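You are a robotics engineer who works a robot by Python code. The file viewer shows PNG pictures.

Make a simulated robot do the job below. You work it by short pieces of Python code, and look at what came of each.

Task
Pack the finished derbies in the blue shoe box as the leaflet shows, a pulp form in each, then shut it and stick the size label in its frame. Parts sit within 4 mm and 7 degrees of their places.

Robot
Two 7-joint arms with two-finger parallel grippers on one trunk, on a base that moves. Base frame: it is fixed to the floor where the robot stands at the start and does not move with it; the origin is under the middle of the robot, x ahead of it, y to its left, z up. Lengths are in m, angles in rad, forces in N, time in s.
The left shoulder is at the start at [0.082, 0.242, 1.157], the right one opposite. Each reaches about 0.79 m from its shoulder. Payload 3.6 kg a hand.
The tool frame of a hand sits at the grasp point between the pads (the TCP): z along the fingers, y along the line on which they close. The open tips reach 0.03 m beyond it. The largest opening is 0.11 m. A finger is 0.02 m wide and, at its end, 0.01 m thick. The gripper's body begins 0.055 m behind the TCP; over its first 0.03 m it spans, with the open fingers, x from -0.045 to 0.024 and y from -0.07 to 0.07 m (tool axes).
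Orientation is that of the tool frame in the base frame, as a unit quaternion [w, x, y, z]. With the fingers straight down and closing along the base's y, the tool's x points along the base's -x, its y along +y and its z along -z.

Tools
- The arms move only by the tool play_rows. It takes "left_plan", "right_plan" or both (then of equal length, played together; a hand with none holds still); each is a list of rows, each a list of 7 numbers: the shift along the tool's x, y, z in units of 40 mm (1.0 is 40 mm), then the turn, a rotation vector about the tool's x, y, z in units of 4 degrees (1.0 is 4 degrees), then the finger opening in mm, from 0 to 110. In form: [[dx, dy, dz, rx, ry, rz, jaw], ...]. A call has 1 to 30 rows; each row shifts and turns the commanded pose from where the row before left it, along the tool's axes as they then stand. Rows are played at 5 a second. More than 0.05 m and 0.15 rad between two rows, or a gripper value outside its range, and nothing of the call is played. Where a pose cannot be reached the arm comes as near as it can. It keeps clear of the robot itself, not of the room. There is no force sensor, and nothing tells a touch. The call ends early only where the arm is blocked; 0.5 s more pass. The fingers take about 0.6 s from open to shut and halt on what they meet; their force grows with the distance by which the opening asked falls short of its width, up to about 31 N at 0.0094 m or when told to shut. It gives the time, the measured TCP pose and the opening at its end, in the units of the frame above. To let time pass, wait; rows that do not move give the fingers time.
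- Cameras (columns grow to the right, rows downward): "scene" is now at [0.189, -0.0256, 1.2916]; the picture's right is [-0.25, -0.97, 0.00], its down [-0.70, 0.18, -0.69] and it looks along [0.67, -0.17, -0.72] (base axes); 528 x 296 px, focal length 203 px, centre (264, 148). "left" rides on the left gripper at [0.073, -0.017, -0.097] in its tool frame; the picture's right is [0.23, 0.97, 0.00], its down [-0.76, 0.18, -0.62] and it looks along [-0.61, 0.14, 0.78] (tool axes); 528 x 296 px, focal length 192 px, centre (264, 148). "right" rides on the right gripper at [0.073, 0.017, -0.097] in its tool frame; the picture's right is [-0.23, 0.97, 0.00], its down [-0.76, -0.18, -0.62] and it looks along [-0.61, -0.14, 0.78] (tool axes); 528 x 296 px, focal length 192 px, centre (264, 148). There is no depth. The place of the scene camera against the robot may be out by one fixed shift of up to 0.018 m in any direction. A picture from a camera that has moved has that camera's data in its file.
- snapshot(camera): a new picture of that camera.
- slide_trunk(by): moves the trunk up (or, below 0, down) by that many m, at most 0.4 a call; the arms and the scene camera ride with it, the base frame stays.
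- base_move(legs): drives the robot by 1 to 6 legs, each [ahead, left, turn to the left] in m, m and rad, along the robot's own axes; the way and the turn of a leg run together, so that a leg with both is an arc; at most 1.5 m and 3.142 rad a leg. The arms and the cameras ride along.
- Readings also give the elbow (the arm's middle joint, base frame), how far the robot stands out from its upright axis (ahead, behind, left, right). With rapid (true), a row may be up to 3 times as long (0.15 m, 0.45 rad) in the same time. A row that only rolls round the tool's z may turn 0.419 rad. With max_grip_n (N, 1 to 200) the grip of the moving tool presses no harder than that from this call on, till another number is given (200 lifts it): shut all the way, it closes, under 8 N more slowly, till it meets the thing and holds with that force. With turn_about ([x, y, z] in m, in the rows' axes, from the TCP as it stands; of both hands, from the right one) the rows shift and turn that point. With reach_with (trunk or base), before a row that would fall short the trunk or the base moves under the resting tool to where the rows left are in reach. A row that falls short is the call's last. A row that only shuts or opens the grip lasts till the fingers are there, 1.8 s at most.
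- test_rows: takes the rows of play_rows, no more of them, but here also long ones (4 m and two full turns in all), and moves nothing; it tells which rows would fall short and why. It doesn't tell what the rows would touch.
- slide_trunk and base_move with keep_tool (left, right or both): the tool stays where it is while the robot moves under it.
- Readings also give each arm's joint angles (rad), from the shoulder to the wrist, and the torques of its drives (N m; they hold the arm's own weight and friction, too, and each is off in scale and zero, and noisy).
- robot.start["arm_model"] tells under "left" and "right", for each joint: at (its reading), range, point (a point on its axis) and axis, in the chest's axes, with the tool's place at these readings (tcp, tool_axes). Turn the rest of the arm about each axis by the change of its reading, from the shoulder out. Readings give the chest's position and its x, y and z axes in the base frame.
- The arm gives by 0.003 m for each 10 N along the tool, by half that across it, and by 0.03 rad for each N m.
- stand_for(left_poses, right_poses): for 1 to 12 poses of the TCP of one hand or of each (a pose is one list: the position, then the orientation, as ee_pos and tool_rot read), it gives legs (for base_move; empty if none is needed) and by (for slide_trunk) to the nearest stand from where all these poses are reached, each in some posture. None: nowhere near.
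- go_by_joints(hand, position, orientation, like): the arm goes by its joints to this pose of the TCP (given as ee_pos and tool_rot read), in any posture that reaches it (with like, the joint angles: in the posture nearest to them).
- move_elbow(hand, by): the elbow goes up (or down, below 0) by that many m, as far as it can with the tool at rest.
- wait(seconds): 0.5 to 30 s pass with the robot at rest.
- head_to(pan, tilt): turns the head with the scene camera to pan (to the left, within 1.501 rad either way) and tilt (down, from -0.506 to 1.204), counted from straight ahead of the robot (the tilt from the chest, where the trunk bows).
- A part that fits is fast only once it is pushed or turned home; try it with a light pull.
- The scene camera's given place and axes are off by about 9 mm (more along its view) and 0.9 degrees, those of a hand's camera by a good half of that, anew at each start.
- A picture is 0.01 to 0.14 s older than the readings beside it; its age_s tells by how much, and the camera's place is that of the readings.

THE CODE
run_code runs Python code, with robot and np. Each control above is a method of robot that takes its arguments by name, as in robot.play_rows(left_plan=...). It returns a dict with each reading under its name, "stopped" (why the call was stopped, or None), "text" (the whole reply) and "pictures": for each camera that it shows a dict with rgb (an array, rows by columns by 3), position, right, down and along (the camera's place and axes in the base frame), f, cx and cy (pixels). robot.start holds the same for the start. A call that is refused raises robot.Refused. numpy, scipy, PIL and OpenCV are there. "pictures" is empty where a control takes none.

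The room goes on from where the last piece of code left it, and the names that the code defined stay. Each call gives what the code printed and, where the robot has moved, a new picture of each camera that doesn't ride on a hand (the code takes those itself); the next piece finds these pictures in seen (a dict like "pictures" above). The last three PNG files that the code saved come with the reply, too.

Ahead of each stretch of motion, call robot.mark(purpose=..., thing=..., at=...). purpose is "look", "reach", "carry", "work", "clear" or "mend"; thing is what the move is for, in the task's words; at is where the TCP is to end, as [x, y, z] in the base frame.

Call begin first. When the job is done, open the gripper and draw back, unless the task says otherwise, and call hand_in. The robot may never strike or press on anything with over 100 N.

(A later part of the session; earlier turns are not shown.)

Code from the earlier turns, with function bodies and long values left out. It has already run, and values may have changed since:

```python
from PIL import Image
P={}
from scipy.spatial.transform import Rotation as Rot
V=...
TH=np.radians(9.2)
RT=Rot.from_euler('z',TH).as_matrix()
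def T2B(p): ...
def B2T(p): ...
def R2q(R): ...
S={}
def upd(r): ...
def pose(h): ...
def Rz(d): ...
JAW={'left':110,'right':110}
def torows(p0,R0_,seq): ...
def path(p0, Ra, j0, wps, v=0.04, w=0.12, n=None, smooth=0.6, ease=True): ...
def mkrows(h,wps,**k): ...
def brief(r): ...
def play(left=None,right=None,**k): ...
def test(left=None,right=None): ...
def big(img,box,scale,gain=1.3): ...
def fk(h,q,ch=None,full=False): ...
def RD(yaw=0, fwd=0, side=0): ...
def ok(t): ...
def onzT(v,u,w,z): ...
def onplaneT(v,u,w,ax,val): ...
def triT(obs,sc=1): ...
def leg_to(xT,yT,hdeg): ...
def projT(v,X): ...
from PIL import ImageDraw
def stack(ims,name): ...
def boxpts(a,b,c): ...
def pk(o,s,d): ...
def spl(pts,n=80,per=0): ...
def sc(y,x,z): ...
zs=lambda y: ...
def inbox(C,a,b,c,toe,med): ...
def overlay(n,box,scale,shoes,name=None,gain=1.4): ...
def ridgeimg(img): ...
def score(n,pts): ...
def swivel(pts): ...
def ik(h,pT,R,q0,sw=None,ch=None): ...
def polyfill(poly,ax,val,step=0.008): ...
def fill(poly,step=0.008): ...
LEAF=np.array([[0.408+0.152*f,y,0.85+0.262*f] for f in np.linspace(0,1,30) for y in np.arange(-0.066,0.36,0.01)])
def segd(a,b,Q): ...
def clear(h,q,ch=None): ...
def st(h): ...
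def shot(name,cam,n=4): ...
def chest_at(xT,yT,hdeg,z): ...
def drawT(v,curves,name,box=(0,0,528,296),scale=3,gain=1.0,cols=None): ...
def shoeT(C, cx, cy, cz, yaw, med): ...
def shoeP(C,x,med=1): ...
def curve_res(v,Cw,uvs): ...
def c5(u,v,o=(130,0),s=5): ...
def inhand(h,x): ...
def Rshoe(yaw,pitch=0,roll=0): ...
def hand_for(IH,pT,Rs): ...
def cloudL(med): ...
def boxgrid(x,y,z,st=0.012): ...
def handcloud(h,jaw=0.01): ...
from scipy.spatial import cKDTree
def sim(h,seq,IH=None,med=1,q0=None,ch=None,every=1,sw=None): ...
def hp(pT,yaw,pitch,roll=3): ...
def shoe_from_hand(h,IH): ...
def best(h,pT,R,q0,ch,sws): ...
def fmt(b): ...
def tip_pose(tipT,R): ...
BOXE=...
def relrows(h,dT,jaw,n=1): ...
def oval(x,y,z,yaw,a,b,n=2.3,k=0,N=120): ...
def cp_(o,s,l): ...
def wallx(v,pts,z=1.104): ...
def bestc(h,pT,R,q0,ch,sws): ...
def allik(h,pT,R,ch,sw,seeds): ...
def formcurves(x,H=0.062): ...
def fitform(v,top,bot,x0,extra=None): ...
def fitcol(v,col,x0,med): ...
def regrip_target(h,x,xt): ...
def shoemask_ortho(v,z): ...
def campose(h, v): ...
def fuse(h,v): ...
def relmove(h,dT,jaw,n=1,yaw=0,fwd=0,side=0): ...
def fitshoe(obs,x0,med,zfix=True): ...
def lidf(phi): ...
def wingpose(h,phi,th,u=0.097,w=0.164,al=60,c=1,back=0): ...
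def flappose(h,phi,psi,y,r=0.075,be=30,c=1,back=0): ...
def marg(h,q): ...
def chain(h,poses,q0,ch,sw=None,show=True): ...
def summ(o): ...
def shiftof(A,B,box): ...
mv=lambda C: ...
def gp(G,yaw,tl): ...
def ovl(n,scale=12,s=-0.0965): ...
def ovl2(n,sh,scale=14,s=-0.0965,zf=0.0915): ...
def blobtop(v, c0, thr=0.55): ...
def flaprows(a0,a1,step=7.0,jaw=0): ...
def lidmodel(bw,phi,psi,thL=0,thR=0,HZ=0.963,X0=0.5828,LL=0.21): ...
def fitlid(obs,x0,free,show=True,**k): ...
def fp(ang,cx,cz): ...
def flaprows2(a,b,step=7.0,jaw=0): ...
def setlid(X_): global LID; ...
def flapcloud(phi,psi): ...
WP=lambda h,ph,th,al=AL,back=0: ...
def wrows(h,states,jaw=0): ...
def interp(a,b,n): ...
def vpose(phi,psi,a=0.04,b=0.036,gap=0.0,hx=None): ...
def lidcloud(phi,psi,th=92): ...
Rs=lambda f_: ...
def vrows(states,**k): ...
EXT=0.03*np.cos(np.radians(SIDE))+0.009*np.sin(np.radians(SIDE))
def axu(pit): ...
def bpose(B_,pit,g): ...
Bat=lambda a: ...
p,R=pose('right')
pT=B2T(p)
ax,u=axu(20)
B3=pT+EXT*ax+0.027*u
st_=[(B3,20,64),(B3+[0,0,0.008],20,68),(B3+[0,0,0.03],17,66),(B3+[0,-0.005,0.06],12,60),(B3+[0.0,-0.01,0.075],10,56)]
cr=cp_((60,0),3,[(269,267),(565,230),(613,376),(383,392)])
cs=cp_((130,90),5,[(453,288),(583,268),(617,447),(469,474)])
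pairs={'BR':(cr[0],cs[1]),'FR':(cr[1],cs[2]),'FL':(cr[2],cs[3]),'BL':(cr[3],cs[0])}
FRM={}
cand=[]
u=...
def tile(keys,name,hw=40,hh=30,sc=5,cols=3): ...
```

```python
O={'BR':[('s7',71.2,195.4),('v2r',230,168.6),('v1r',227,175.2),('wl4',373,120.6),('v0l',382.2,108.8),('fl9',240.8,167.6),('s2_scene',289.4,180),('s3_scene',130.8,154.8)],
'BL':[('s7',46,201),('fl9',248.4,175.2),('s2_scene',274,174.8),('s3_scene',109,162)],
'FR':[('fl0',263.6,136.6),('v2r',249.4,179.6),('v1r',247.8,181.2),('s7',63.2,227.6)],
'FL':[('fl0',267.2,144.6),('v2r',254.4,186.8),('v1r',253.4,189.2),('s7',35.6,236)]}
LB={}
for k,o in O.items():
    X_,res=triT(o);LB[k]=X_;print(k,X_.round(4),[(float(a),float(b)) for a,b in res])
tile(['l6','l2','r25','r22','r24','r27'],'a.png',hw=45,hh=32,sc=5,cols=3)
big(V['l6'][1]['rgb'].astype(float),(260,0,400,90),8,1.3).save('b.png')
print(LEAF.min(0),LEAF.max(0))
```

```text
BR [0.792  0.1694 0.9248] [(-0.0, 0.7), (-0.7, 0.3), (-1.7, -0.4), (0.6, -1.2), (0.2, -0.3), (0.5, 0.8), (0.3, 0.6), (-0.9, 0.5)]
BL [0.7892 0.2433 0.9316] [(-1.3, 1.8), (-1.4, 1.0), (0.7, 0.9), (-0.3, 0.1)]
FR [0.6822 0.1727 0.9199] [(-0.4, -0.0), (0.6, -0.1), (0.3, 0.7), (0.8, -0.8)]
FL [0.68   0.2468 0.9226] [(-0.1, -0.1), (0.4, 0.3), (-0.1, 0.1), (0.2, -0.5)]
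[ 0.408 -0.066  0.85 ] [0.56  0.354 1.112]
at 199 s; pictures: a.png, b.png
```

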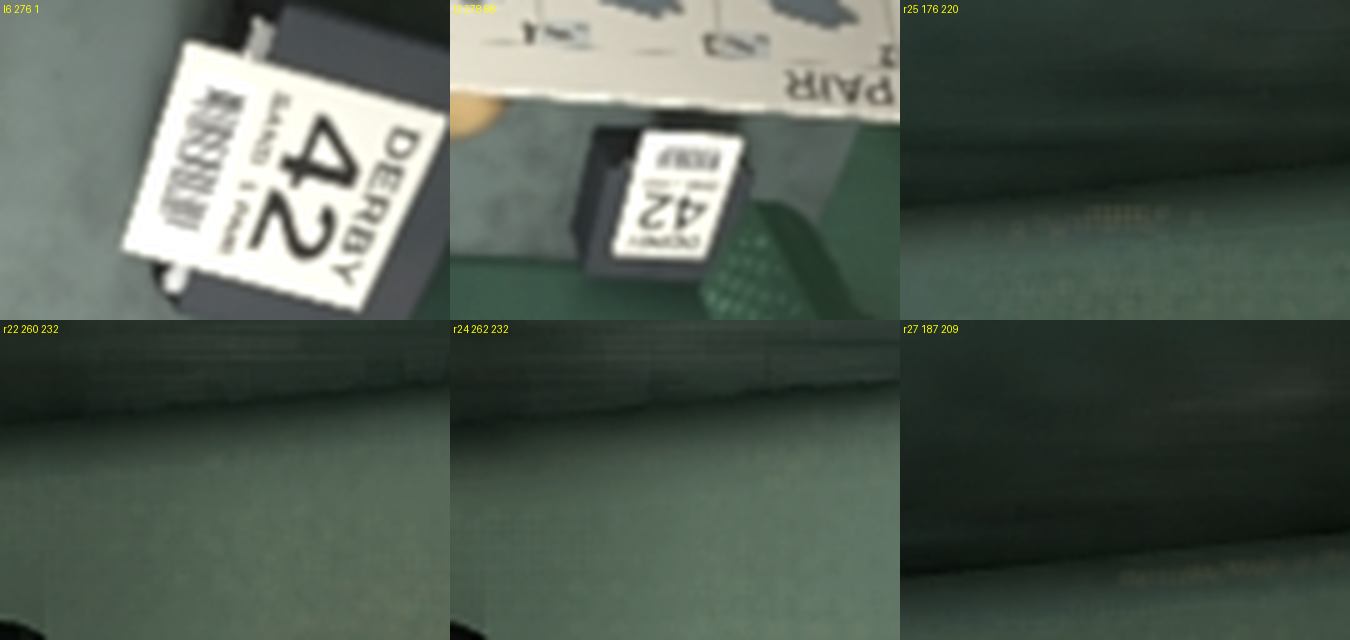

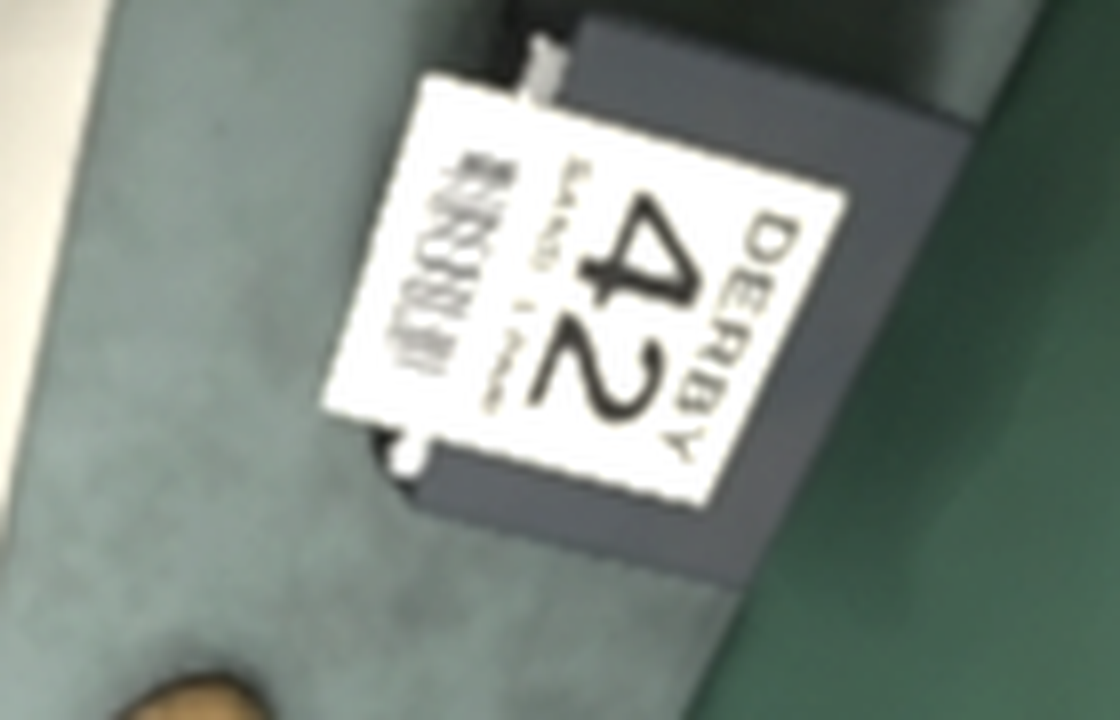

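```python
lp=[(425,72),(322,407),(704,505),(848,194)]
for nm,(a,b) in zip(['FL','FR','BR','BL'],lp): print(nm,onzT('l6',260+a/8,b/8,0.922).round(4))
for nm,(a,b) in [('barL',(535,35)),('barR',(387,470)),('blkFL',(585,12)),('blkFR',(410,500)),('blkBR',(745,590)),('blkBL',(978,128))]: print(nm,onzT('l6',260+a/8,b/8,0.921).round(4))
for k,(a,b) in {'FL':(425,72),'FR':(322,407),'BR':(704,505),'BL':(848,194)}.items():
    X_,res=triT(O[k]+[('l6',260+a/8,b/8)]);print(k,X_.round(4),[(float(a),float(b)) for a,b in res])
big(V['fl2'][1]['rgb'].astype(float),(300,80,440,190),8,1.0).save('a.png')
```

```text
FL [0.6798 0.2472 0.922 ]
FR [0.6799 0.1695 0.922 ]
BR [0.7966 0.1687 0.922 ]
BL [0.7964 0.2467 0.922 ]
barL [0.7038 0.26   0.921 ]
barR [0.7037 0.1577 0.921 ]
blkFL [0.7138 0.2668 0.921 ]
blkFR [0.7131 0.1515 0.921 ]
blkBR [0.8207 0.149  0.921 ]
blkBL [0.8215 0.2666 0.921 ]
FL [0.68   0.247  0.9225] [(-0.1, -0.1), (0.5, 0.2), (-0.1, 0.1), (0.2, -0.4), (0.1, 0.1)]
FR [0.681  0.1702 0.9211] [(-0.2, -0.1), (0.5, 0.1), (0.3, 0.8), (1.3, -0.8), (0.5, -0.3)]
BR [0.7927 0.1697 0.9247] [(-0.1, 0.6), (-0.8, 0.2), (-1.8, -0.5), (0.6, -1.1), (0.1, -0.4), (0.4, 0.8), (0.3, 0.6), (-1.0, 0.4), (-1.0, -0.5)]
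BL [0.791  0.245  0.9301] [(-1.4, 1.7), (-1.7, 0.9), (0.5, 0.8), (-0.6, 0.2), (-1.2, 0.7)]
at 199 s; pictures: a.png
```

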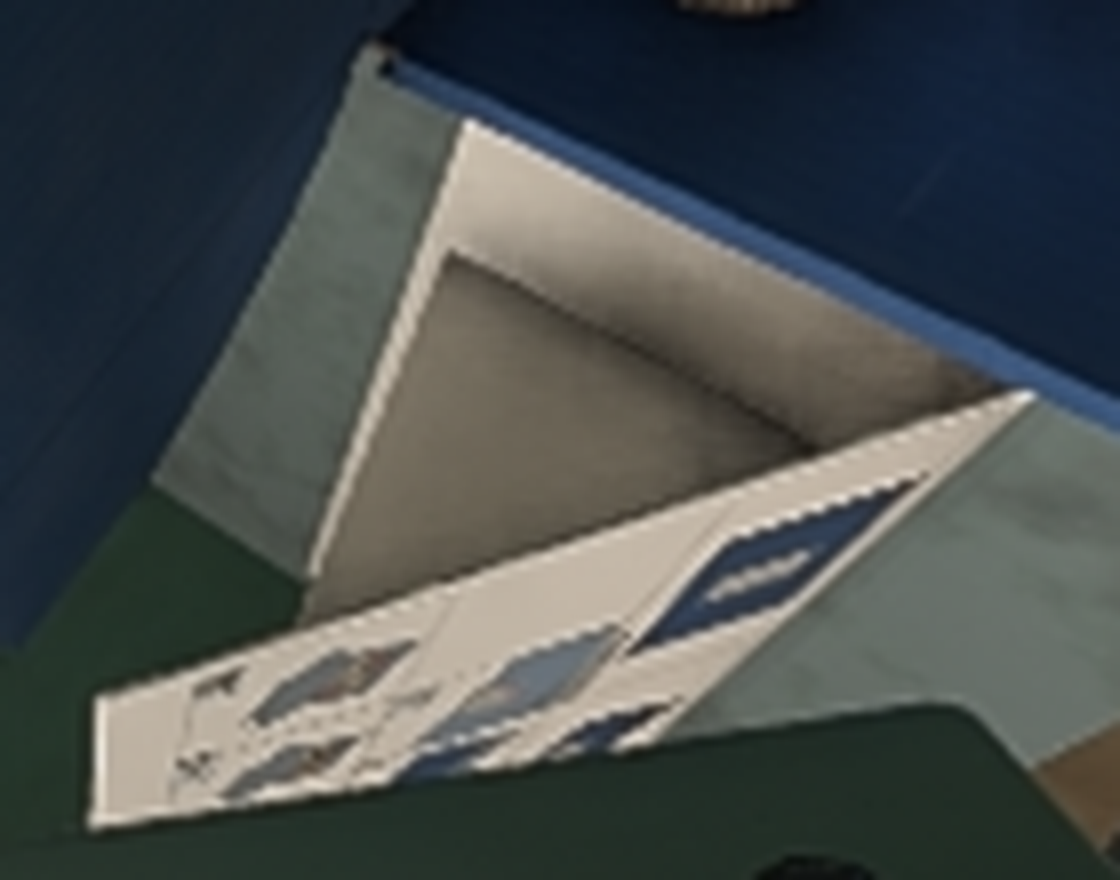

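```python
gb=onzT('fl2',300+450/8,80+252/8,0.853);gt=onplaneT('fl2',300+308/8,80+590/8,1,gb[1]);print('gusset',gb,gt,'foot corner',onzT('fl2',300+462/8,80+120/8,0.852))
GY=gb[1]
gus=np.array([[x_,GY,z_] for z_ in np.arange(0.85,1.1,0.01) for x_ in np.arange(0.408+0.58*(z_-0.85),gb[0]+(gt[0]-gb[0])*(z_-0.853)/(gt[2]-0.853)+0.005,0.008)])
LEAF0=LEAF.copy();LEAF=np.r_[LEAF0,gus]
LID=boxgrid((0.369,0.583),(-0.546,-0.192),(0.85,0.964),0.012)
DISP=boxgrid((0.704,0.822),(0.15,0.267),(0.85,0.921),0.008)
def RH(chi,p=0,cam=1,roll=0):
    c,s=np.cos(np.radians(chi)),np.sin(np.radians(chi));pp=np.radians(p)
    z=np.array([c*np.cos(pp),s*np.cos(pp),-np.sin(pp)]);x=cam*np.array([s,-c,0])
    return RT@np.c_[x,np.cross(z,x),z]@Rz(roll)
tL=cKDTree(LEAF);tD=cKDTree(DISP)
seeds=[np.array(s_) for s_ in [[1.0,0.5,-1.5,1.3,-1.0,-1.0,0],[1.2,0.6,-1.6,1.2,1.5,-1.0,0],[1.0,0.5,-1.5,1.3,-1.0,-1.0,-2],[1.0,0.5,-1.5,1.3,0.5,0.8,1.5],[1.0,0.5,-1.5,1.3,0.5,-0.5,-1.5]]]
chi=78
for cam in (1,-1):
    R_=RH(chi,3,cam);pT=np.array([0.6905,0.195,0.922])-0.03*(RT.T@R_[:,2])
    Hc=B2T(handcloud('right',0.03)@R_.T+T2B(pT));print('cam',cam,pT,'hand: leaf %.3f disp %.3f table %.3f'%(tL.query(Hc)[0].min(),tD.query(Hc)[0].min(),Hc[:,2].min()-0.85))
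    for stand in [(0.15,-0.10,35,1.26),(0.15,-0.15,35,1.26),(0.14,-0.20,40,1.22),(0.15,-0.10,20,1.2),(0.15,-0.15,50,1.26),(0.14,-0.26,45,1.18)]:
        ch=chest_at(*stand);print(' ',stand)
        for sw in (-60,-90):
            for qq in allik('right',pT,R_,ch,sw,seeds):
                c,el=clear('right',qq,ch);print('     sw',sw,qq.round(2),'m%.2f'%marg('right',qq),'box',c['lid'][:2],'leaf',c['leaf'],'elb',el)
```

```text
gusset [0.5909 0.0182 0.853 ] [0.5472 0.0182 1.0081] foot corner [ 0.6031 -0.0517  0.852 ]
cam 1 [0.6843 0.1657 0.9236] hand: leaf 0.035 disp 0.005 table 0.020
  (0.15, -0.1, 35, 1.26)
     sw -60 [ 1.33  0.47 -2.21  1.29 -1.13 -0.93  1.6 ] m0.36 box [0.188 0.124] leaf [0.162 0.079 0.076] elb [ 0.62  -0.213  1.148]
     sw -60 [ 1.33  0.47 -2.21  1.29  1.51  0.93 -2.04] m0.36 box [0.188 0.124] leaf [0.162 0.079 0.076] elb [ 0.62  -0.213  1.148]
     sw -90 [ 1.    0.57 -1.62  1.29 -1.66 -0.55  1.5 ] m0.95 box [0.124 0.075] leaf [0.195 0.079 0.076] elb [ 0.594 -0.26   1.087]
     sw -90 [ 1.    0.57 -1.61  1.29  1.2   0.55 -1.92] m0.95 box [0.124 0.075] leaf [0.195 0.079 0.076] elb [ 0.594 -0.26   1.087]
  (0.15, -0.15, 35, 1.26)
     sw -60 [ 1.32  0.32 -2.22  1.11 -1.1  -0.89  1.65] m0.35 box [0.179 0.118] leaf [0.161 0.079 0.076] elb [ 0.605 -0.217  1.141]
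     sw -60 [ 1.32  0.32 -2.22  1.11  1.57  0.89 -1.96] m0.35 box [0.179 0.118] leaf [0.161 0.079 0.076] elb [ 0.605 -0.217  1.141]
     sw -90 [ 1.06  0.41 -1.67  1.11 -1.63 -0.56  1.55] m0.81 box [0.124 0.075] leaf [0.196 0.079 0.076] elb [ 0.588 -0.258  1.088]
     sw -90 [ 1.06  0.41 -1.67  1.11  1.22  0.56 -1.87] m0.81 box [0.124 0.075] leaf [0.196 0.079 0.076] elb [ 0.588 -0.258  1.088]
  (0.14, -0.2, 40, 1.22)
     sw -60 [ 1.46  0.38 -2.21  1.23 -0.95 -0.86  1.52] m0.35 box [0.172 0.117] leaf [0.178 0.079 0.076] elb [ 0.625 -0.231  1.131]
     sw -60 [ 1.46  0.38 -2.21  1.23  1.74  0.86 -2.07] m0.36 box [0.172 0.117] leaf [0.178 0.079 0.076] elb [ 0.625 -0.231  1.131]
     sw -90 [ 1.16  0.48 -1.65  1.23 -1.35 -0.51  1.29] m0.88 box [0.108 0.075] leaf [0.218 0.079 0.076] elb [ 0.612 -0.274  1.068]
     sw -90 [ 1.16  0.48 -1.65  1.23  1.53  0.5  -2.11] m0.88 box [0.108 0.075] leaf [0.218 0.079 0.076] elb [ 0.612 -0.274  1.068]
  (0.15, -0.1, 20, 1.2)
     sw -60 [ 1.53  0.19 -2.25  1.27  1.59  0.8  -1.92] m0.32 box [0.161 0.106] leaf [0.17  0.079 0.076] elb [ 0.596 -0.232  1.125]
     sw -90 [ 1.26  0.31 -1.75  1.27  1.28  0.42 -1.83] m0.71 box [0.095 0.057] leaf [0.21  0.079 0.076] elb [ 0.579 -0.273  1.058]
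  (0.15, -0.15, 50, 1.26)
     sw -60 [ 1.29  0.72 -2.15  1.43 -0.98 -1.01  1.46] m0.42 box [0.202 0.136] leaf [0.171 0.079 0.076] elb [ 0.659 -0.21   1.152]
     sw -60 [ 1.29  0.72 -2.15  1.43  1.62  1.01 -2.22] m0.42 box [0.202 0.136] leaf [0.171 0.079 0.076] elb [ 0.659 -0.21   1.152]
     sw -90 [ 0.85  0.79 -1.43  1.43 -1.42 -0.6   1.26] m1.08 box [0.131 0.089] leaf [0.2   0.079 0.076] elb [ 0.631 -0.265  1.086]
     sw -90 [ 0.85  0.79 -1.43  1.43  1.42  0.6  -2.19] m0.81 box [0.131 0.089] leaf [0.2   0.079 0.076] elb [ 0.631 -0.265  1.086]
  (0.14, -0.26, 45, 1.18)
     sw -60 [ 1.59  0.41 -2.21  1.3  -0.77 -0.83  1.4 ] m0.36 box [0.163 0.116] leaf [0.196 0.079 0.076] elb [ 0.643 -0.243  1.118]
     sw -90 [ 1.27  0.51 -1.64  1.3  -1.03 -0.5   1.02] m0.91 box [0.1   0.082] leaf [0.238 0.079 0.076] elb [ 0.637 -0.285  1.049]
cam -1 [0.6843 0.1657 0.9236] hand: leaf 0.035 disp 0.005 table 0.020
  (0.15, -0.1, 35, 1.26)
     sw -60 [ 1.33  0.47 -2.21  1.29 -1.13 -0.93 -1.54] m0.36 box [0.188 0.124] leaf [0.162 0.079 0.076] elb [ 0.62  -0.213  1.148]
     sw -60 [ 0.57  0.43 -0.82  1.29  2.84 -0.26 -0.52] m0.02 box [0.044 0.004] leaf [0.204 0.08  0.076] elb [ 0.52  -0.27   1.008]
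     sw -60 [ 1.33  0.47 -2.21  1.29  1.51  0.93  1.11] m0.36 box [0.188 0.124] leaf [0.162 0.079 0.076] elb [ 0.62  -0.213  1.148]
     sw -90 [ 1.    0.57 -1.61  1.29 -1.66 -0.55 -1.64] m0.95 box [0.124 0.075] leaf [0.195 0.079 0.076] elb [ 0.594 -0.26   1.087]
     sw -90 [ 0.57  0.43 -0.81  1.29  2.84 -0.26 -0.52] m0.02 box [0.044 0.004] leaf [0.204 0.08  0.076] elb [ 0.52  -0.27   1.008]
     sw -90 [ 1.    0.57 -1.61  1.29  1.2   0.55  1.22] m0.95 box [0.124 0.075] leaf [0.195 0.079 0.076] elb [ 0.594 -0.26   1.087]
  (0.15, -0.15, 35, 1.26)
     sw -60 [ 1.32  0.32 -2.22  1.11 -1.1  -0.89 -1.49] m0.35 box [0.179 0.118] leaf [0.161 0.079 0.076] elb [ 0.605 -0.217  1.141]
     sw -60 [ 1.32  0.32 -2.22  1.11  1.57  0.89  1.18] m0.35 box [0.179 0.118] leaf [0.161 0.079 0.076] elb [ 0.605 -0.217  1.141]
     sw -90 [ 1.06  0.41 -1.67  1.11 -1.63 -0.56 -1.59] m0.81 box [0.124 0.075] leaf [0.196 0.079 0.076] elb [ 0.588 -0.258  1.088]
     sw -90 [ 1.06  0.41 -1.67  1.11  1.22  0.56  1.27] m0.81 box [0.124 0.075] leaf [0.196 0.079 0.076] elb [ 0.588 -0.258  1.088]
  (0.14, -0.2, 40, 1.22)
     sw -60 [ 1.46  0.38 -2.21  1.23 -0.95 -0.86 -1.62] m0.35 box [0.172 0.117] leaf [0.178 0.079 0.076] elb [ 0.625 -0.231  1.131]
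     sw -60 [ 1.46  0.38 -2.21  1.23  1.74  0.86  1.07] m0.36 box [0.172 0.117] leaf [0.178 0.079 0.076] elb [ 0.625 -0.231  1.131]
     sw -90 [ 1.16  0.48 -1.65  1.23 -1.36 -0.51 -1.85] m0.88 box [0.108 0.075] leaf [0.218 0.079 0.076] elb [ 0.612 -0.274  1.068]
     sw -90 [ 1.16  0.48 -1.65  1.23  1.53  0.5   1.03] m0.88 box [0.108 0.075] leaf [0.218 0.079 0.076] elb [ 0.612 -0.274  1.068]
  (0.15, -0.1, 20, 1.2)
     sw -60 [ 1.53  0.19 -2.25  1.27 -1.14 -0.8  -1.5 ] m0.31 box [0.161 0.106] leaf [0.17  0.079 0.076] elb [ 0.596 -0.232  1.125]
     sw -60 [ 0.92  0.27 -1.17  1.27  2.84 -0.17 -0.39] m0.02 box [0.023 0.003] leaf [0.217 0.08  0.076] elb [ 0.53  -0.281  0.986]
     sw -60 [ 1.53  0.19 -2.25  1.27  1.59  0.8   1.22] m0.32 box [0.161 0.106] leaf [0.17  0.079 0.076] elb [ 0.596 -0.232  1.125]
     sw -90 [ 1.26  0.31 -1.75  1.27 -1.64 -0.42 -1.62] m0.71 box [0.095 0.057] leaf [0.21  0.079 0.076] elb [ 0.579 -0.273  1.058]
     sw -90 [ 0.92  0.27 -1.17  1.27  2.84 -0.17 -0.39] m0.02 box [0.022 0.003] leaf [0.217 0.079 0.076] elb [ 0.53  -0.28   0.986]
     sw -90 [ 1.26  0.31 -1.75  1.27  1.28  0.42  1.31] m0.71 box [0.095 0.057] leaf [0.21  0.079 0.076] elb [ 0.579 -0.273  1.058]
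  (0.15, -0.15, 50, 1.26)
     sw -60 [ 1.29  0.72 -2.15  1.43 -0.98 -1.01 -1.68] m0.42 box [0.202 0.136] leaf [0.171 0.079 0.076] elb [ 0.659 -0.21   1.152]
     sw -60 [ 1.29  0.72 -2.15  1.43  1.62  1.01  0.92] m0.42 box [0.202 0.136] leaf [0.171 0.079 0.076] elb [ 0.659 -0.21   1.152]
     sw -90 [ 0.85  0.79 -1.43  1.43 -1.42 -0.6  -1.88] m1.08 box [0.131 0.089] leaf [0.2   0.079 0.076] elb [ 0.631 -0.265  1.086]
     sw -90 [ 0.85  0.79 -1.43  1.43  1.42  0.6   0.95] m1.08 box [0.131 0.089] leaf [0.2   0.079 0.076] elb [ 0.631 -0.265  1.086]
  (0.14, -0.26, 45, 1.18)
     sw -60 [ 1.59  0.41 -2.21  1.3  -0.77 -0.83 -1.74] m0.36 box [0.163 0.116] leaf [0.196 0.079 0.076] elb [ 0.643 -0.243  1.118]
     sw -60 [ 1.59  0.41 -2.21  1.3   1.94  0.83  0.96] m0.36 box [0.163 0.116] leaf [0.196 0.079 0.076] elb [ 0.643 -0.243  1.118]
     sw -90 [ 1.27  0.51 -1.64  1.3  -1.03 -0.5  -2.12] m0.88 box [0.1   0.082] leaf [0.238 0.079 0.076] elb [ 0.637 -0.285  1.049]
     sw -90 [ 1.27  0.51 -1.64  1.3   1.86  0.49  0.77] m0.91 box [0.1   0.082] leaf [0.238 0.079 0.076] elb [ 0.637 -0.285  1.049]
at 199 s; pictures: none, as the robot has not moved
```

```python
x,y,hd=S['robot x, y, heading'];xb,yb=B2T([x,y,0])[:2];zc=S['chest position'][2];print(xb,yb,np.degrees(hd-TH),zc)
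ST=(0.15,-0.17,48,1.27)
RP=RH(90,2,-1);print(np.degrees(Rot.from_matrix(RP.T@RD(0,0,88)).magnitude()))
PICK=np.array([0.688,0.17,0.9235])
def simx(seq,q,chs=None,every=1):
    for i,(p_,R_,j) in enumerate(seq):
        ch=chs[i] if isinstance(chs,list) else chs
        q,e=ik('right',B2T(p_),R_,q,None,ch)
        if i%every and i!=len(seq)-1: continue
        Hc=B2T(handcloud('right',j/1000)@R_.T+p_);c,el=clear('right',q,ch)
        print('%2d'%i,B2T(p_).round(3),'e%.1f'%e,q.round(2),'sw%d'%swivel(fk('right',q,ch,True)[2]),'arm box',c['lid'],'leaf',c['leaf'],'hand box %.3f leaf %.3f disp %.3f'%(cKDTree(LID).query(Hc)[0].min(),tL.query(Hc)[0].min(),tD.query(Hc)[0].min()))
    return q
p,R=pose('right');PM=T2B([0.575,-0.34,1.10]);RM=RD(40,15,55)
q=simx(path(p,R,56,[(PM,RM,32)]),np.array(S['right_joint angles']),None,3)
print('base');q=simx([(PM,RM,32)]*7,q,[chest_at(xb+(ST[0]-xb)*f_,yb+(ST[1]-yb)*f_,ST[2]*f_,zc) for f_ in np.linspace(0,1,7)],2)
print('trunk');q=simx([(PM,RM,32)]*4,q,[chest_at(*ST[:3],z_) for z_ in np.linspace(zc,ST[3],4)],3)
wp=[(T2B([0.69,-0.12,1.04]),RD(5,0,80),32),(T2B([0.692,0.04,0.96]),RP,32),(T2B([0.689,0.115,0.9255]),RP,32),(T2B(PICK),RP,32)]
print('approach');q=simx(path(PM,RM,32,wp),q,chest_at(*ST),2)
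```

```text
0.05902067987772331 -0.3592576921191407 0.08191628111933635 1.3786
7.459515877226393e-15
 0 [ 0.395 -0.428  1.069] e0.0 [ 1.7   0.54 -2.18  2.2   1.22 -0.88  0.57] sw-67 arm box [0.457 0.28  0.158] leaf [0.743 0.488 0.412] hand box 0.068 leaf 0.352 disp 0.633
 3 [ 0.455 -0.399  1.079] e0.0 [ 1.65  0.55 -2.1   1.95  1.49 -0.61  0.31] sw-69 arm box [0.449 0.275 0.163] leaf [0.742 0.469 0.378] hand box 0.084 leaf 0.314 disp 0.589
 6 [ 0.514 -0.37   1.089] e0.0 [ 1.48  0.53 -1.9   1.68  1.9  -0.54 -0.02] sw-78 arm box [0.416 0.261 0.166] leaf [0.728 0.454 0.347] hand box 0.091 leaf 0.269 disp 0.547
 9 [ 0.568 -0.343  1.099] e0.0 [ 1.29  0.45 -1.66  1.42  2.19 -0.58 -0.2 ] sw-90 arm box [0.365 0.244 0.168] leaf [0.699 0.442 0.324] hand box 0.100 leaf 0.238 disp 0.509
10 [ 0.575 -0.34   1.1  ] e0.0 [ 1.27  0.44 -1.63  1.38  2.22 -0.59 -0.22] sw-91 arm box [0.358 0.241 0.168] leaf [0.694 0.44  0.321] hand box 0.102 leaf 0.235 disp 0.505
base
 0 [ 0.575 -0.34   1.1  ] e0.0 [ 1.29  0.46 -1.63  1.41  2.2  -0.58 -0.21] sw-91 arm box [0.36  0.241 0.168] leaf [0.695 0.44  0.321] hand box 0.102 leaf 0.235 disp 0.505
 2 [ 0.575 -0.34   1.1  ] e0.0 [ 1.27  1.09 -1.72  1.9   2.05 -0.35 -0.17] sw-80 arm box [0.39  0.241 0.168] leaf [0.642 0.44  0.321] hand box 0.102 leaf 0.235 disp 0.505
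 4 [ 0.575 -0.34   1.1  ] e0.0 [ 1.46  1.73 -2.1   2.18  2.59 -0.27 -0.89] sw-65 arm box [0.409 0.241 0.168] leaf [0.525 0.44  0.321] hand box 0.102 leaf 0.235 disp 0.505
 6 [ 0.575 -0.34   1.1  ] e0.0 [ 1.5   2.47 -2.24  2.21  2.76 -0.66 -1.13] sw-60 arm box [0.414 0.241 0.168] leaf [0.413 0.44  0.321] hand box 0.102 leaf 0.235 disp 0.505
trunk
 0 [ 0.575 -0.34   1.1  ] e0.0 [ 1.5   2.47 -2.24  2.21  2.76 -0.66 -1.13] sw-60 arm box [0.414 0.241 0.168] leaf [0.413 0.44  0.321] hand box 0.102 leaf 0.235 disp 0.505
 3 [ 0.575 -0.34   1.1  ] e31.1 [ 1.34  2.55 -1.82  2.33  2.84 -0.86 -0.8 ] sw-64 arm box [0.305 0.236 0.157] leaf [0.34  0.422 0.307] hand box 0.102 leaf 0.235 disp 0.505
approach
 0 [ 0.583 -0.326  1.096] e17.8 [ 1.37  2.55 -1.84  2.34  2.84 -0.84 -0.75] sw-66 arm box [0.305 0.232 0.157] leaf [0.34  0.416 0.299] hand box 0.098 leaf 0.221 disp 0.489
 2 [ 0.61  -0.273  1.082] e0.0 [ 1.49  2.4  -1.93  2.32  2.84 -0.74 -0.58] sw-70 arm box [0.305 0.206 0.146] leaf [0.34  0.381 0.262] hand box 0.089 leaf 0.175 disp 0.431
 4 [ 0.637 -0.22   1.067] e0.0 [ 1.68  2.2  -2.08  2.23  2.84 -0.66 -0.4 ] sw-76 arm box [0.288 0.181 0.136] leaf [0.34  0.34  0.222] hand box 0.088 leaf 0.138 disp 0.372
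 6 [ 0.665 -0.168  1.053] e0.0 [ 2.05  2.07 -2.39  2.11  2.84 -0.62 -0.23] sw-84 arm box [0.236 0.163 0.133] leaf [0.34  0.304 0.194] hand box 0.083 leaf 0.120 disp 0.313
 8 [ 0.689 -0.113  1.036] e31.1 [ 2.2   1.92 -2.55  2.08  2.84 -0.45 -0.07] sw-84 arm box [0.236 0.171 0.145] leaf [0.34  0.269 0.172] hand box 0.074 leaf 0.130 disp 0.253
10 [ 0.691 -0.046  1.003] e79.9 [ 2.11  1.61 -2.55  2.11  2.84 -0.12 -0.05] sw-73 arm box [0.286 0.181 0.154] leaf [0.339 0.209 0.138] hand box 0.047 leaf 0.086 disp 0.177
12 [0.692 0.023 0.969] e0.0 [ 0.16  0.84 -0.41  1.62  2.81 -0.52 -0.23] sw-113 arm box [0.089 0.06  0.113] leaf [0.308 0.208 0.137] hand box 0.075 leaf 0.078 disp 0.100
14 [0.69  0.092 0.936] e0.0 [ 0.35  0.63 -0.52  1.37  2.75 -0.55 -0.26] sw-124 arm box [0.06  0.03  0.143] leaf [0.265 0.164 0.115] hand box 0.110 leaf 0.024 disp 0.029
16 [0.688 0.157 0.924] e0.0 [ 0.52  0.46 -0.59  1.14  2.71 -0.57 -0.28] sw-132 arm box [0.056 0.022 0.191] leaf [0.209 0.123 0.111] hand box 0.163 leaf 0.015 disp 0.007
17 [0.688 0.17  0.923] e0.0 [ 0.55  0.43 -0.6   1.09  2.7  -0.58 -0.29] sw-134 arm box [0.057 0.022 0.202] leaf [0.195 0.117 0.111] hand box 0.176 leaf 0.025 disp 0.006
at 199 s; pictures: none, as the robot has not moved
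```

```python
ST=(0.15,-0.09,28,1.22)
def ride(pB,R_,st0,st1):
    a=T2B([st0[0],st0[1],st0[3]]);b=T2B([st1[0],st1[1],st1[3]]);Q=Rz(st1[2]-st0[2]);return b+Q@(pB-a),Q@R_
ST0=(xb,yb,0.08,zc)
PE=T2B([0.69,-0.03,1.05]);RE=RD(10,5,66)
PM,RM=ride(PE,RE,ST,ST0);print(B2T(PM),RT.T@RM[:,2])
p,R=pose('right');q=simx(path(p,R,56,[(PM,RM,32)]),np.array(S['right_joint angles']),None,4)
print('base');sts=[(xb+(ST[0]-xb)*f_,yb+(ST[1]-yb)*f_,ST[2]*f_,zc) for f_ in np.linspace(0,1,5)]+[ST[:3]+(z_,) for z_ in np.linspace(zc,ST[3],4)[1:]]
q=simx([ride(PM,RM,ST0,s_)+(32,) for s_ in sts],q,[chest_at(*s_) for s_ in sts],1)
wp=[(T2B([0.695,0.06,0.955]),RP,32),(T2B([0.689,0.115,0.9255]),RP,32),(T2B(PICK),RP,32)]
print('approach');q=simx(path(PE,RE,32,wp,v=0.03),q,chest_at(*ST),1)
PLk=T2B([0.44,-0.10,1.17]);RLk=RD(-90,55,0)
pl,Rl=pose('left');chain('left',[(B2T(a),b) for a,b,c in path(pl,Rl,20,[(PLk,RLk,20)])][::3],S['left_joint angles'],None)
for s_ in sts: a,b=ride(PLk,RLk,ST0,s_);print(B2T(a).round(3),tL.query(B2T(handcloud('left',0.02)@b.T+a))[0].min().round(3))
```

```text
[ 0.5643 -0.5591  1.2086] [ 0.4591  0.7906 -0.4052]
 0 [ 0.391 -0.437  1.072] e0.0 [ 1.71  0.57 -2.19  2.23  1.21 -0.9   0.59] sw-67 arm box [0.461 0.284 0.16 ] leaf [0.748 0.498 0.422] hand box 0.071 leaf 0.363 disp 0.645
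 4 [ 0.434 -0.467  1.106] e0.0 [ 1.75  0.8  -2.15  2.14  1.54 -0.62  0.36] sw-69 arm box [0.481 0.302 0.189] leaf [0.763 0.546 0.453] hand box 0.108 leaf 0.384 disp 0.669
 8 [ 0.477 -0.498  1.14 ] e0.0 [ 1.67  0.98 -2.02  2.01  2.01 -0.54  0.15] sw-74 arm box [0.486 0.32  0.216] leaf [0.763 0.597 0.485] hand box 0.136 leaf 0.399 disp 0.684
12 [ 0.52  -0.528  1.174] e0.0 [ 1.57  1.07 -1.86  1.91  2.37 -0.5   0.13] sw-79 arm box [0.487 0.34  0.242] leaf [0.763 0.641 0.518] hand box 0.169 leaf 0.428 disp 0.710
16 [ 0.56  -0.556  1.206] e0.0 [ 1.53  1.12 -1.79  1.84  2.58 -0.4   0.25] sw-80 arm box [0.489 0.359 0.271] leaf [0.763 0.669 0.549] hand box 0.204 leaf 0.461 disp 0.741
17 [ 0.564 -0.559  1.209] e0.0 [ 1.53  1.12 -1.78  1.84  2.59 -0.39  0.27] sw-81 arm box [0.489 0.361 0.274] leaf [0.763 0.672 0.552] hand box 0.207 leaf 0.465 disp 0.744
base
 0 [ 0.564 -0.56   1.209] e0.0 [ 1.54  1.14 -1.78  1.85  2.59 -0.4   0.27] sw-81 arm box [0.487 0.361 0.274] leaf [0.757 0.672 0.552] hand box 0.207 leaf 0.466 disp 0.745
 1 [ 0.607 -0.429  1.209] e0.0 [ 1.54  1.14 -1.78  1.85  2.59 -0.4   0.27] sw-81 arm box [0.439 0.325 0.268] leaf [0.674 0.552 0.429] hand box 0.209 leaf 0.343 disp 0.623
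 2 [ 0.643 -0.297  1.209] e0.0 [ 1.54  1.14 -1.78  1.85  2.59 -0.4   0.27] sw-81 arm box [0.407 0.322 0.272] leaf [0.592 0.435 0.313] hand box 0.213 leaf 0.232 disp 0.502
 3 [ 0.671 -0.164  1.209] e0.0 [ 1.54  1.14 -1.78  1.85  2.59 -0.4   0.27] sw-81 arm box [0.398 0.327 0.279] leaf [0.507 0.331 0.217] hand box 0.222 leaf 0.149 disp 0.390
 4 [ 0.69  -0.03   1.209] e0.0 [ 1.54  1.14 -1.78  1.85  2.59 -0.4   0.27] sw-81 arm box [0.397 0.337 0.308] leaf [0.419 0.254 0.176] hand box 0.247 leaf 0.121 disp 0.299
 5 [ 0.69  -0.03   1.156] e0.0 [ 1.57  1.16 -1.79  1.88  2.57 -0.38  0.28] sw-81 arm box [0.345 0.287 0.263] leaf [0.385 0.221 0.145] hand box 0.202 leaf 0.080 disp 0.257
 6 [ 0.69  -0.03   1.103] e0.0 [ 1.59  1.18 -1.8   1.91  2.55 -0.37  0.3 ] sw-80 arm box [0.292 0.238 0.219] leaf [0.355 0.197 0.13 ] hand box 0.161 leaf 0.054 disp 0.219
 7 [ 0.69 -0.03  1.05] e0.0 [ 1.65  1.22 -1.82  1.97  2.5  -0.34  0.33] sw-80 arm box [0.241 0.191 0.177] leaf [0.325 0.185 0.135] hand box 0.115 leaf 0.044 disp 0.188
approach
 0 [ 0.691 -0.019  1.039] e0.0 [ 1.5   1.19 -1.7   1.94  2.6  -0.33  0.21] sw-82 arm box [0.223 0.177 0.168] leaf [0.322 0.181 0.139] hand box 0.106 leaf 0.043 disp 0.172
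 1 [0.692 0.001 1.018] e0.0 [ 1.25  1.11 -1.48  1.86  2.75 -0.33  0.03] sw-87 arm box [0.185 0.151 0.151] leaf [0.314 0.178 0.149] hand box 0.094 leaf 0.048 disp 0.143
 2 [0.693 0.02  0.997] e0.0 [ 1.03  1.01 -1.29  1.76  2.84 -0.38 -0.09] sw-93 arm box [0.144 0.12  0.133] leaf [0.305 0.182 0.15 ] hand box 0.086 leaf 0.059 disp 0.115
 3 [0.694 0.04  0.976] e0.0 [ 0.85  0.88 -1.1   1.65  2.84 -0.46 -0.11] sw-102 arm box [0.099 0.078 0.124] leaf [0.293 0.192 0.138] hand box 0.083 leaf 0.073 disp 0.087
 4 [0.694 0.061 0.956] e0.0 [ 0.72  0.74 -0.95  1.53  2.84 -0.55 -0.12] sw-111 arm box [0.06  0.037 0.128] leaf [0.278 0.193 0.125] hand box 0.092 leaf 0.056 disp 0.061
 5 [0.692 0.085 0.942] e0.0 [ 0.74  0.65 -0.96  1.45  2.82 -0.55 -0.14] sw-114 arm box [0.049 0.025 0.14 ] leaf [0.263 0.171 0.118] hand box 0.106 leaf 0.033 disp 0.036
 6 [0.69  0.111 0.929] e0.0 [ 0.75  0.57 -0.98  1.36  2.81 -0.56 -0.17] sw-117 arm box [0.041 0.015 0.155] leaf [0.245 0.15  0.113] hand box 0.124 leaf 0.016 disp 0.011
 7 [0.689 0.138 0.925] e0.0 [ 0.78  0.49 -0.99  1.28  2.79 -0.55 -0.18] sw-120 arm box [0.037 0.012 0.176] leaf [0.224 0.132 0.111] hand box 0.147 leaf 0.013 disp 0.006
 8 [0.688 0.16  0.924] e0.0 [ 0.81  0.43 -1.01  1.22  2.79 -0.55 -0.18] sw-122 arm box [0.037 0.012 0.193] leaf [0.207 0.121 0.111] hand box 0.166 leaf 0.017 disp 0.007
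 9 [0.688 0.17  0.923] e0.0 [ 0.83  0.4  -1.01  1.19  2.78 -0.55 -0.19] sw-123 arm box [0.037 0.012 0.202] leaf [0.198 0.117 0.111] hand box 0.176 leaf 0.025 disp 0.006
    [ 0.37  -0.138  1.05 ] [ 0.86  0.99 -2.03  2.41 -0.02 -1.94  2.53] e0.0 m0.10 sw86
    [ 0.385 -0.13   1.075] [ 1.06  1.05 -2.12  2.48  0.05 -1.86  2.17] e0.0 m0.03 sw78
    [ 0.4   -0.122  1.101] [ 0.26  1.13 -1.11  2.49 -0.02 -1.48  1.27] e12.6 m0.02 sw99
    [ 0.415 -0.114  1.127] [ 0.38  1.17 -1.08  2.49  0.16 -1.43  0.88] e23.6 m0.02 sw97
    [ 0.43  -0.106  1.152] [ 0.57  1.21 -1.08  2.49  0.43 -1.44  0.48] e28.7 m0.02 sw95
    [ 0.44 -0.1   1.17] [ 0.71  1.23 -1.09  2.49  0.64 -1.48  0.21] e27.9 m0.02 sw95
[ 0.44  -0.101  1.17 ] 0.104
[0.429 0.011 1.17 ] 0.11
[0.412 0.119 1.17 ] 0.125
[0.391 0.221 1.17 ] 0.143
[0.365 0.317 1.17 ] 0.166
[0.365 0.317 1.117] 0.139
[0.365 0.317 1.064] 0.113
[0.365 0.317 1.011] 0.086
at 199 s; pictures: none, as the robot has not moved
```

```python
print('rack post foot',onzT('fl0',703/2,325/2,0.0),onzT('fl1',700/2,345/2,0.0))
PE=T2B([0.70,-0.01,1.04]);RE=RP
PM,RM=ride(PE,RE,ST,ST0);print(B2T(PM))
q0=np.array(S['right_joint angles'])
qM,e=ik('right',B2T(PM),RM,[1.4,0.9,-2.0,1.8,1.5,0.7,1.1],-68,None);print(qM.round(2),e)
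for f_ in np.linspace(0,1,9):
    qq=q0+(qM-q0)*f_;a,Rr,pts,_=fk('right',qq,None,True);Hc=B2T(handcloud('right',0.056)@Rr.T+a);print(B2T(a).round(3),'z',(RT.T@Rr[:,2]).round(2),'box %.3f'%cKDTree(LID).query(Hc)[0].min(),'elbow',B2T(pts[3]).round(2))
q=simx([ride(PM,RM,ST0,s_)+(32,) for s_ in sts],qM,[chest_at(*s_) for s_ in sts],1)
wp=[(T2B([0.70,0.05,0.945]),RP,32),(T2B([0.690,0.115,0.9255]),RP,32),(T2B(PICK),RP,32)]
print('approach');q=simx(path(PE,RE,32,wp,v=0.03),q,chest_at(*ST),1)
PLk=T2B([0.455,-0.085,1.115]);RLk=RD(-90,68,0)
pl,Rl=pose('left');chain('left',[(B2T(a),b) for a,b,c in path(pl,Rl,20,[(PLk,RLk,20)])][::2],S['left_joint angles'],None)
for s_ in sts: a,b=ride(PLk,RLk,ST0,s_);print(B2T(a).round(3),tL.query(B2T(handcloud('left',0.02)@b.T+a))[0].min().round(3))
```

```text
rack post foot [-0.5235  3.3234  0.    ] [-0.584   3.8423  0.    ]
[ 0.5825 -0.5461  1.1986]
[ 1.55  0.98 -2.07  1.64  0.6   0.73  1.98] 5.641228892007219e-05
[ 0.384 -0.432  1.067] z [ 0.18  0.31 -0.93] box 0.067 elbow [ 0.37 -0.74  1.39]
[ 0.412 -0.421  1.073] z [ 0.19  0.45 -0.87] box 0.077 elbow [ 0.36 -0.76  1.38]
[ 0.442 -0.416  1.084] z [ 0.22  0.58 -0.79] box 0.086 elbow [ 0.36 -0.77  1.38]
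[ 0.474 -0.418  1.099] z [ 0.26  0.68 -0.68] box 0.095 elbow [ 0.35 -0.79  1.37]
[ 0.504 -0.429  1.117] z [ 0.32  0.76 -0.56] box 0.109 elbow [ 0.34 -0.8   1.37]
[ 0.531 -0.448  1.136] z [ 0.37  0.82 -0.43] box 0.126 elbow [ 0.32 -0.81  1.36]
[ 0.554 -0.475  1.157] z [ 0.41  0.86 -0.3 ] box 0.147 elbow [ 0.31 -0.83  1.36]
[ 0.572 -0.508  1.178] z [ 0.45  0.88 -0.16] box 0.164 elbow [ 0.3  -0.84  1.36]
[ 0.582 -0.546  1.199] z [ 0.47  0.88 -0.03] box 0.184 elbow [ 0.29 -0.85  1.35]
 0 [ 0.582 -0.547  1.199] e0.0 [ 1.56  1.   -2.07  1.66  0.59  0.73  1.98] sw-68 arm box [0.475 0.294 0.242] leaf [0.757 0.659 0.539] hand box 0.184 leaf 0.455 disp 0.722
 1 [ 0.624 -0.414  1.199] e0.0 [ 1.56  1.   -2.07  1.66  0.59  0.73  1.98] sw-68 arm box [0.426 0.246 0.237] leaf [0.674 0.534 0.414] hand box 0.180 leaf 0.330 disp 0.595
 2 [ 0.658 -0.28   1.199] e0.0 [ 1.56  1.   -2.07  1.66  0.59  0.73  1.98] sw-68 arm box [0.4   0.243 0.243] leaf [0.588 0.412 0.296] hand box 0.183 leaf 0.215 disp 0.474
 3 [ 0.683 -0.145  1.199] e0.0 [ 1.56  1.   -2.07  1.66  0.59  0.73  1.98] sw-68 arm box [0.391 0.253 0.253] leaf [0.495 0.3   0.199] hand box 0.191 leaf 0.140 disp 0.366
 4 [ 0.7   -0.01   1.199] e0.0 [ 1.56  1.   -2.07  1.66  0.59  0.73  1.98] sw-68 arm box [0.391 0.268 0.268] leaf [0.401 0.215 0.166] hand box 0.216 leaf 0.099 disp 0.283
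 5 [ 0.7   -0.01   1.146] e0.0 [ 1.58  1.02 -2.07  1.69  0.59  0.71  1.97] sw-68 arm box [0.337 0.222 0.221] leaf [0.368 0.198 0.145] hand box 0.174 leaf 0.060 disp 0.237
 6 [ 0.7   -0.01   1.093] e0.0 [ 1.59  1.04 -2.06  1.72  0.59  0.69  1.96] sw-69 arm box [0.283 0.179 0.179] leaf [0.34  0.194 0.141] hand box 0.129 leaf 0.051 disp 0.195
 7 [ 0.7  -0.01  1.04] e0.0 [ 1.62  1.08 -2.04  1.79  0.6   0.66  1.94] sw-70 arm box [0.228 0.143 0.143] leaf [0.313 0.205 0.157] hand box 0.093 leaf 0.058 disp 0.160
approach
 0 [ 0.7   -0.002  1.027] e0.0 [ 1.58  1.05 -2.02  1.75  0.62  0.67  1.91] sw-69 arm box [0.221 0.136 0.136] leaf [0.308 0.204 0.162] hand box 0.088 leaf 0.061 disp 0.146
 1 [0.7   0.013 1.004] e0.0 [ 1.5   0.98 -1.99  1.69  0.65  0.69  1.85] sw-69 arm box [0.206 0.126 0.127] leaf [0.298 0.205 0.16 ] hand box 0.083 leaf 0.068 disp 0.122
 2 [0.7   0.027 0.981] e0.0 [ 1.44  0.92 -1.97  1.62  0.67  0.71  1.8 ] sw-69 arm box [0.191 0.117 0.123] leaf [0.287 0.207 0.147] hand box 0.084 leaf 0.079 disp 0.099
 3 [0.7   0.042 0.958] e0.0 [ 1.38  0.84 -1.96  1.54  0.68  0.74  1.76] sw-70 arm box [0.175 0.11  0.125] leaf [0.275 0.209 0.134] hand box 0.088 leaf 0.075 disp 0.080
 4 [0.698 0.062 0.942] e0.0 [ 1.34  0.77 -1.94  1.47  0.69  0.74  1.74] sw-71 arm box [0.162 0.103 0.132] leaf [0.261 0.193 0.125] hand box 0.096 leaf 0.054 disp 0.059
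 5 [0.694 0.087 0.934] e0.0 [ 1.31  0.7  -1.91  1.41  0.72  0.72  1.72] sw-73 arm box [0.151 0.099 0.143] leaf [0.245 0.17  0.118] hand box 0.109 leaf 0.029 disp 0.034
 6 [0.691 0.113 0.927] e0.0 [ 1.29  0.62 -1.89  1.35  0.75  0.7   1.72] sw-74 arm box [0.142 0.095 0.158] leaf [0.227 0.149 0.114] hand box 0.127 leaf 0.017 disp 0.008
 7 [0.689 0.14  0.925] e0.0 [ 1.28  0.54 -1.88  1.28  0.76  0.69  1.72] sw-76 arm box [0.136 0.096 0.177] leaf [0.208 0.131 0.112] hand box 0.149 leaf 0.014 disp 0.006
 8 [0.688 0.16  0.924] e0.0 [ 1.28  0.48 -1.88  1.22  0.77  0.68  1.74] sw-77 arm box [0.132 0.098 0.194] leaf [0.191 0.121 0.111] hand box 0.167 leaf 0.017 disp 0.007
 9 [0.688 0.17  0.923] e0.0 [ 1.28  0.45 -1.88  1.19  0.78  0.68  1.74] sw-77 arm box [0.13  0.099 0.202] leaf [0.183 0.117 0.111] hand box 0.176 leaf 0.025 disp 0.006
    [ 0.37  -0.137  1.048] [ 0.85  0.98 -2.03  2.4  -0.03 -1.95  2.54] e0.0 m0.11 sw86
    [ 0.382 -0.13   1.057] [ 0.95  1.   -2.09  2.41  0.   -1.93  2.33] e0.0 m0.10 sw80
    [ 0.394 -0.122  1.067] [ 1.06  1.02 -2.15  2.42  0.02 -1.91  2.13] e0.0 m0.10 sw76
    [ 0.406 -0.115  1.076] [ 1.17  1.03 -2.22  2.42  0.04 -1.87  1.92] e0.0 m0.09 sw71
    [ 0.418 -0.107  1.086] [ 1.29  1.05 -2.3   2.42  0.05 -1.82  1.7 ] e0.0 m0.09 sw67
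    [ 0.43  -0.1    1.095] [ 1.41  1.05 -2.38  2.42  0.05 -1.77  1.49] e0.0 m0.09 sw64
    [ 0.442 -0.093  1.105] [ 1.54  1.05 -2.47  2.41  0.06 -1.71  1.28] e0.0 m0.10 sw60
    [ 0.453 -0.086  1.113] [ 1.65  1.05 -2.55  2.41  0.05 -1.65  1.09] e0.0 m0.02 sw58
[ 0.455 -0.086  1.115] 0.06
[0.442 0.028 1.115] 0.07
[0.423 0.137 1.115] 0.086
[0.399 0.24  1.115] 0.106
[0.371 0.338 1.115] 0.13
[0.371 0.338 1.062] 0.104
[0.371 0.338 1.009] 0.077
[0.371 0.338 0.956] 0.051
at 199 s; pictures: none, as the robot has not moved
```

```python
print('foot back edge',onzT('l6',260+110/8,0,0.852),onzT('l6',260+5/8,530/8,0.852))
ge=np.linspace(gb,gt,25)
ims=[]
for k in ['fl0','fl1','fl2','wr1','v0l','wl4']:
    u=projT(k,ge).mean(0);x0=int(np.clip(u[0]-45,0,438));y0=int(np.clip(u[1]-45,0,206))
    ims.append(drawT(k,[ge[::2]],None,box=(x0,y0,x0+90,y0+90),scale=5,gain=0.9))
o=Image.new('RGB',(1350,900))
for i,im in enumerate(ims): o.paste(im,(i%3*450,i//3*450))
o.save('a.png')
```

```text
foot back edge [0.6032 0.2437 0.852 ] [0.6035 0.0994 0.852 ]
at 199 s; pictures: a.png
```

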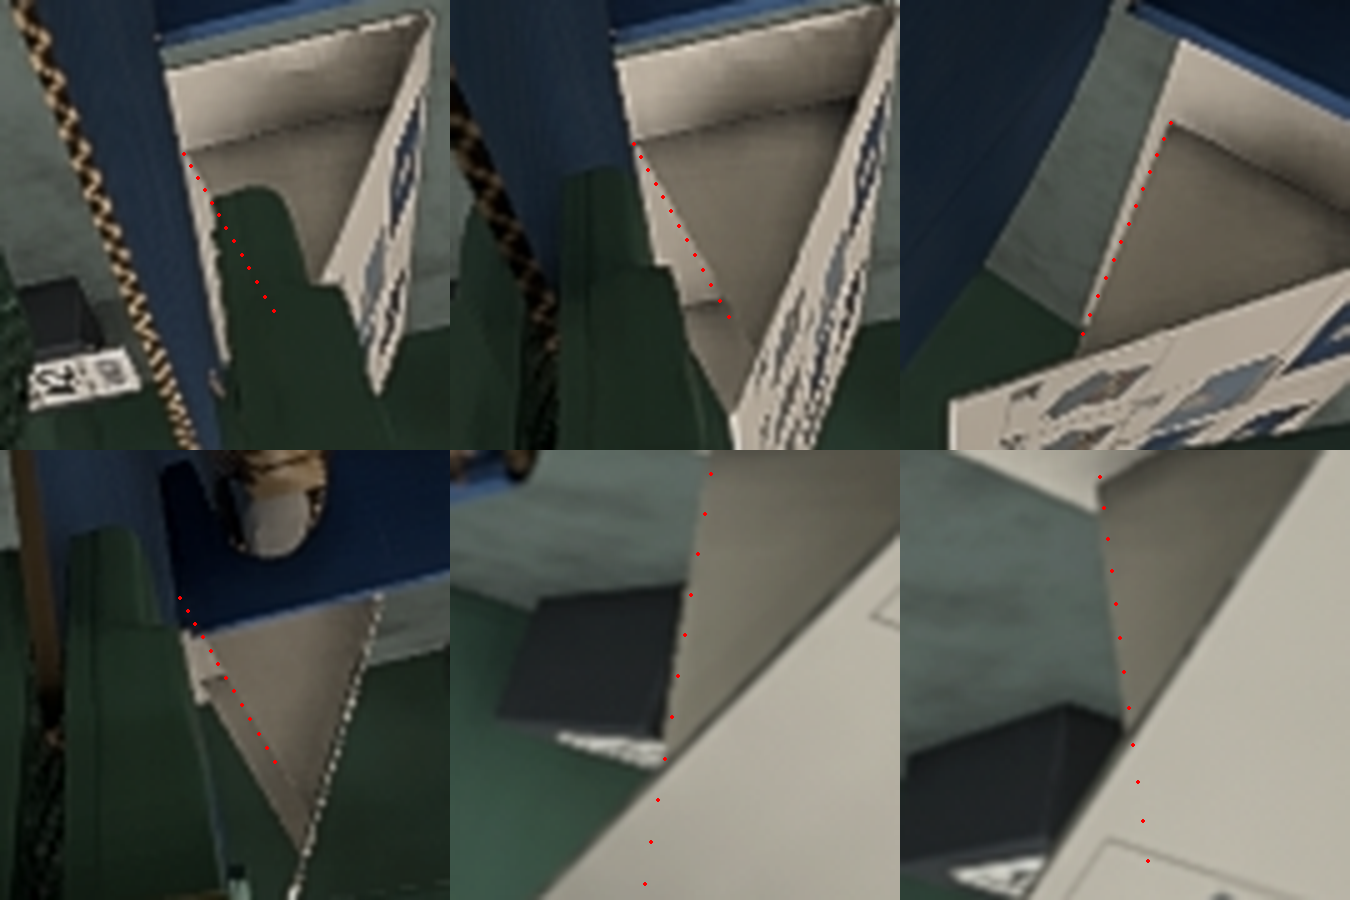

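```python
robot.mark(purpose='reach',thing='size label',at=list(map(float,T2B(PICK))))
pl,Rl=pose('left');JAW['left']=20
rl=mkrows('left',[(pl+T2B([0.05,0.01,0.055]),Rl,20)],v=0.035)
if ok(test(rl,None)): r=play(left=rl)
r=upd(robot.go_by_joints(hand='right',position=list(map(float,PM)),orientation=list(map(float,R2q(RM))),like=list(map(float,qM))));brief(r)
if not r['stopped'] and S['right_joint angles'][5]>0.3:
    r=upd(robot.base_move(legs=[leg_to(*ST[:3])]));brief(r)
    x,y,hd=S['robot x, y, heading'];print(B2T([x,y,0]),np.degrees(hd-TH),S['chest position'])
    shot('L0r','right',4);shot('L0s','scene',4)
    LABC=lambda z=0.922:np.concatenate([np.linspace(a,b,20) for a,b in zip([[0.680,0.247,z],[0.680,0.1695,z],[0.7965,0.1695,z],[0.7965,0.247,z]],[[0.680,0.1695,z],[0.7965,0.1695,z],[0.7965,0.247,z],[0.680,0.247,z]])])
    drawT('L0r',[LABC(),ge],'a.png',scale=2);drawT('L0s',[LABC(),np.concatenate(BOXE)],'b.png',scale=2)
```

```text
4 rows: every row is in reach
t 200.0 stopped None
left T [ 0.4178 -0.128   1.1005] open 0.0204 q [1.028, 1.066, -1.923, 2.485, 0.147, -1.831, 2.447] elbT [0.2329 0.1387 1.2743]
right T [ 0.3847 -0.4325  1.0667] open 0.0563 q [1.705, 0.529, -2.197, 2.244, 1.187, -0.948, 0.614] elbT [ 0.373  -0.7401  1.3877]
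["left joints allow a turn about the tool's z of: [5.934, -2.618]"]
t 202.4 stopped None
left T [ 0.4181 -0.1284  1.1003] open 0.0204 q [1.031, 1.063, -1.929, 2.484, 0.145, -1.831, 2.45] elbT [0.2323 0.1404 1.2731]
right T [ 0.5824 -0.5465  1.1984] open 0.0563 q [1.538, 0.986, -2.044, 1.649, 0.581, 0.707, 1.998] elbT [ 0.2828 -0.8495  1.3499]
t 209.0 stopped stopped in leg 1: the robot was blocked (the scanner: something stands in an arm's way); the commanded pose is now the measured one
left T [0.3713 0.2554 1.1007] open 0.0204 q [1.031, 1.063, -1.929, 2.484, 0.145, -1.831, 2.45] elbT [0.0878 0.4149 1.2746]
right T [ 0.6988 -0.0487  1.1985] open 0.0563 q [1.538, 0.986, -2.044, 1.646, 0.579, 0.709, 1.997] elbT [ 0.5619 -0.4535  1.3507]
["stopped in leg 1: the robot was blocked (the scanner: something stands in an arm's way); the commanded pose is now the measured one"]
[ 0.1503 -0.1146  0.    ] 25.750425502980217 [0.1733, -0.0798, 1.3779]
at 209 s; pictures: scene, a.png, b.png
```

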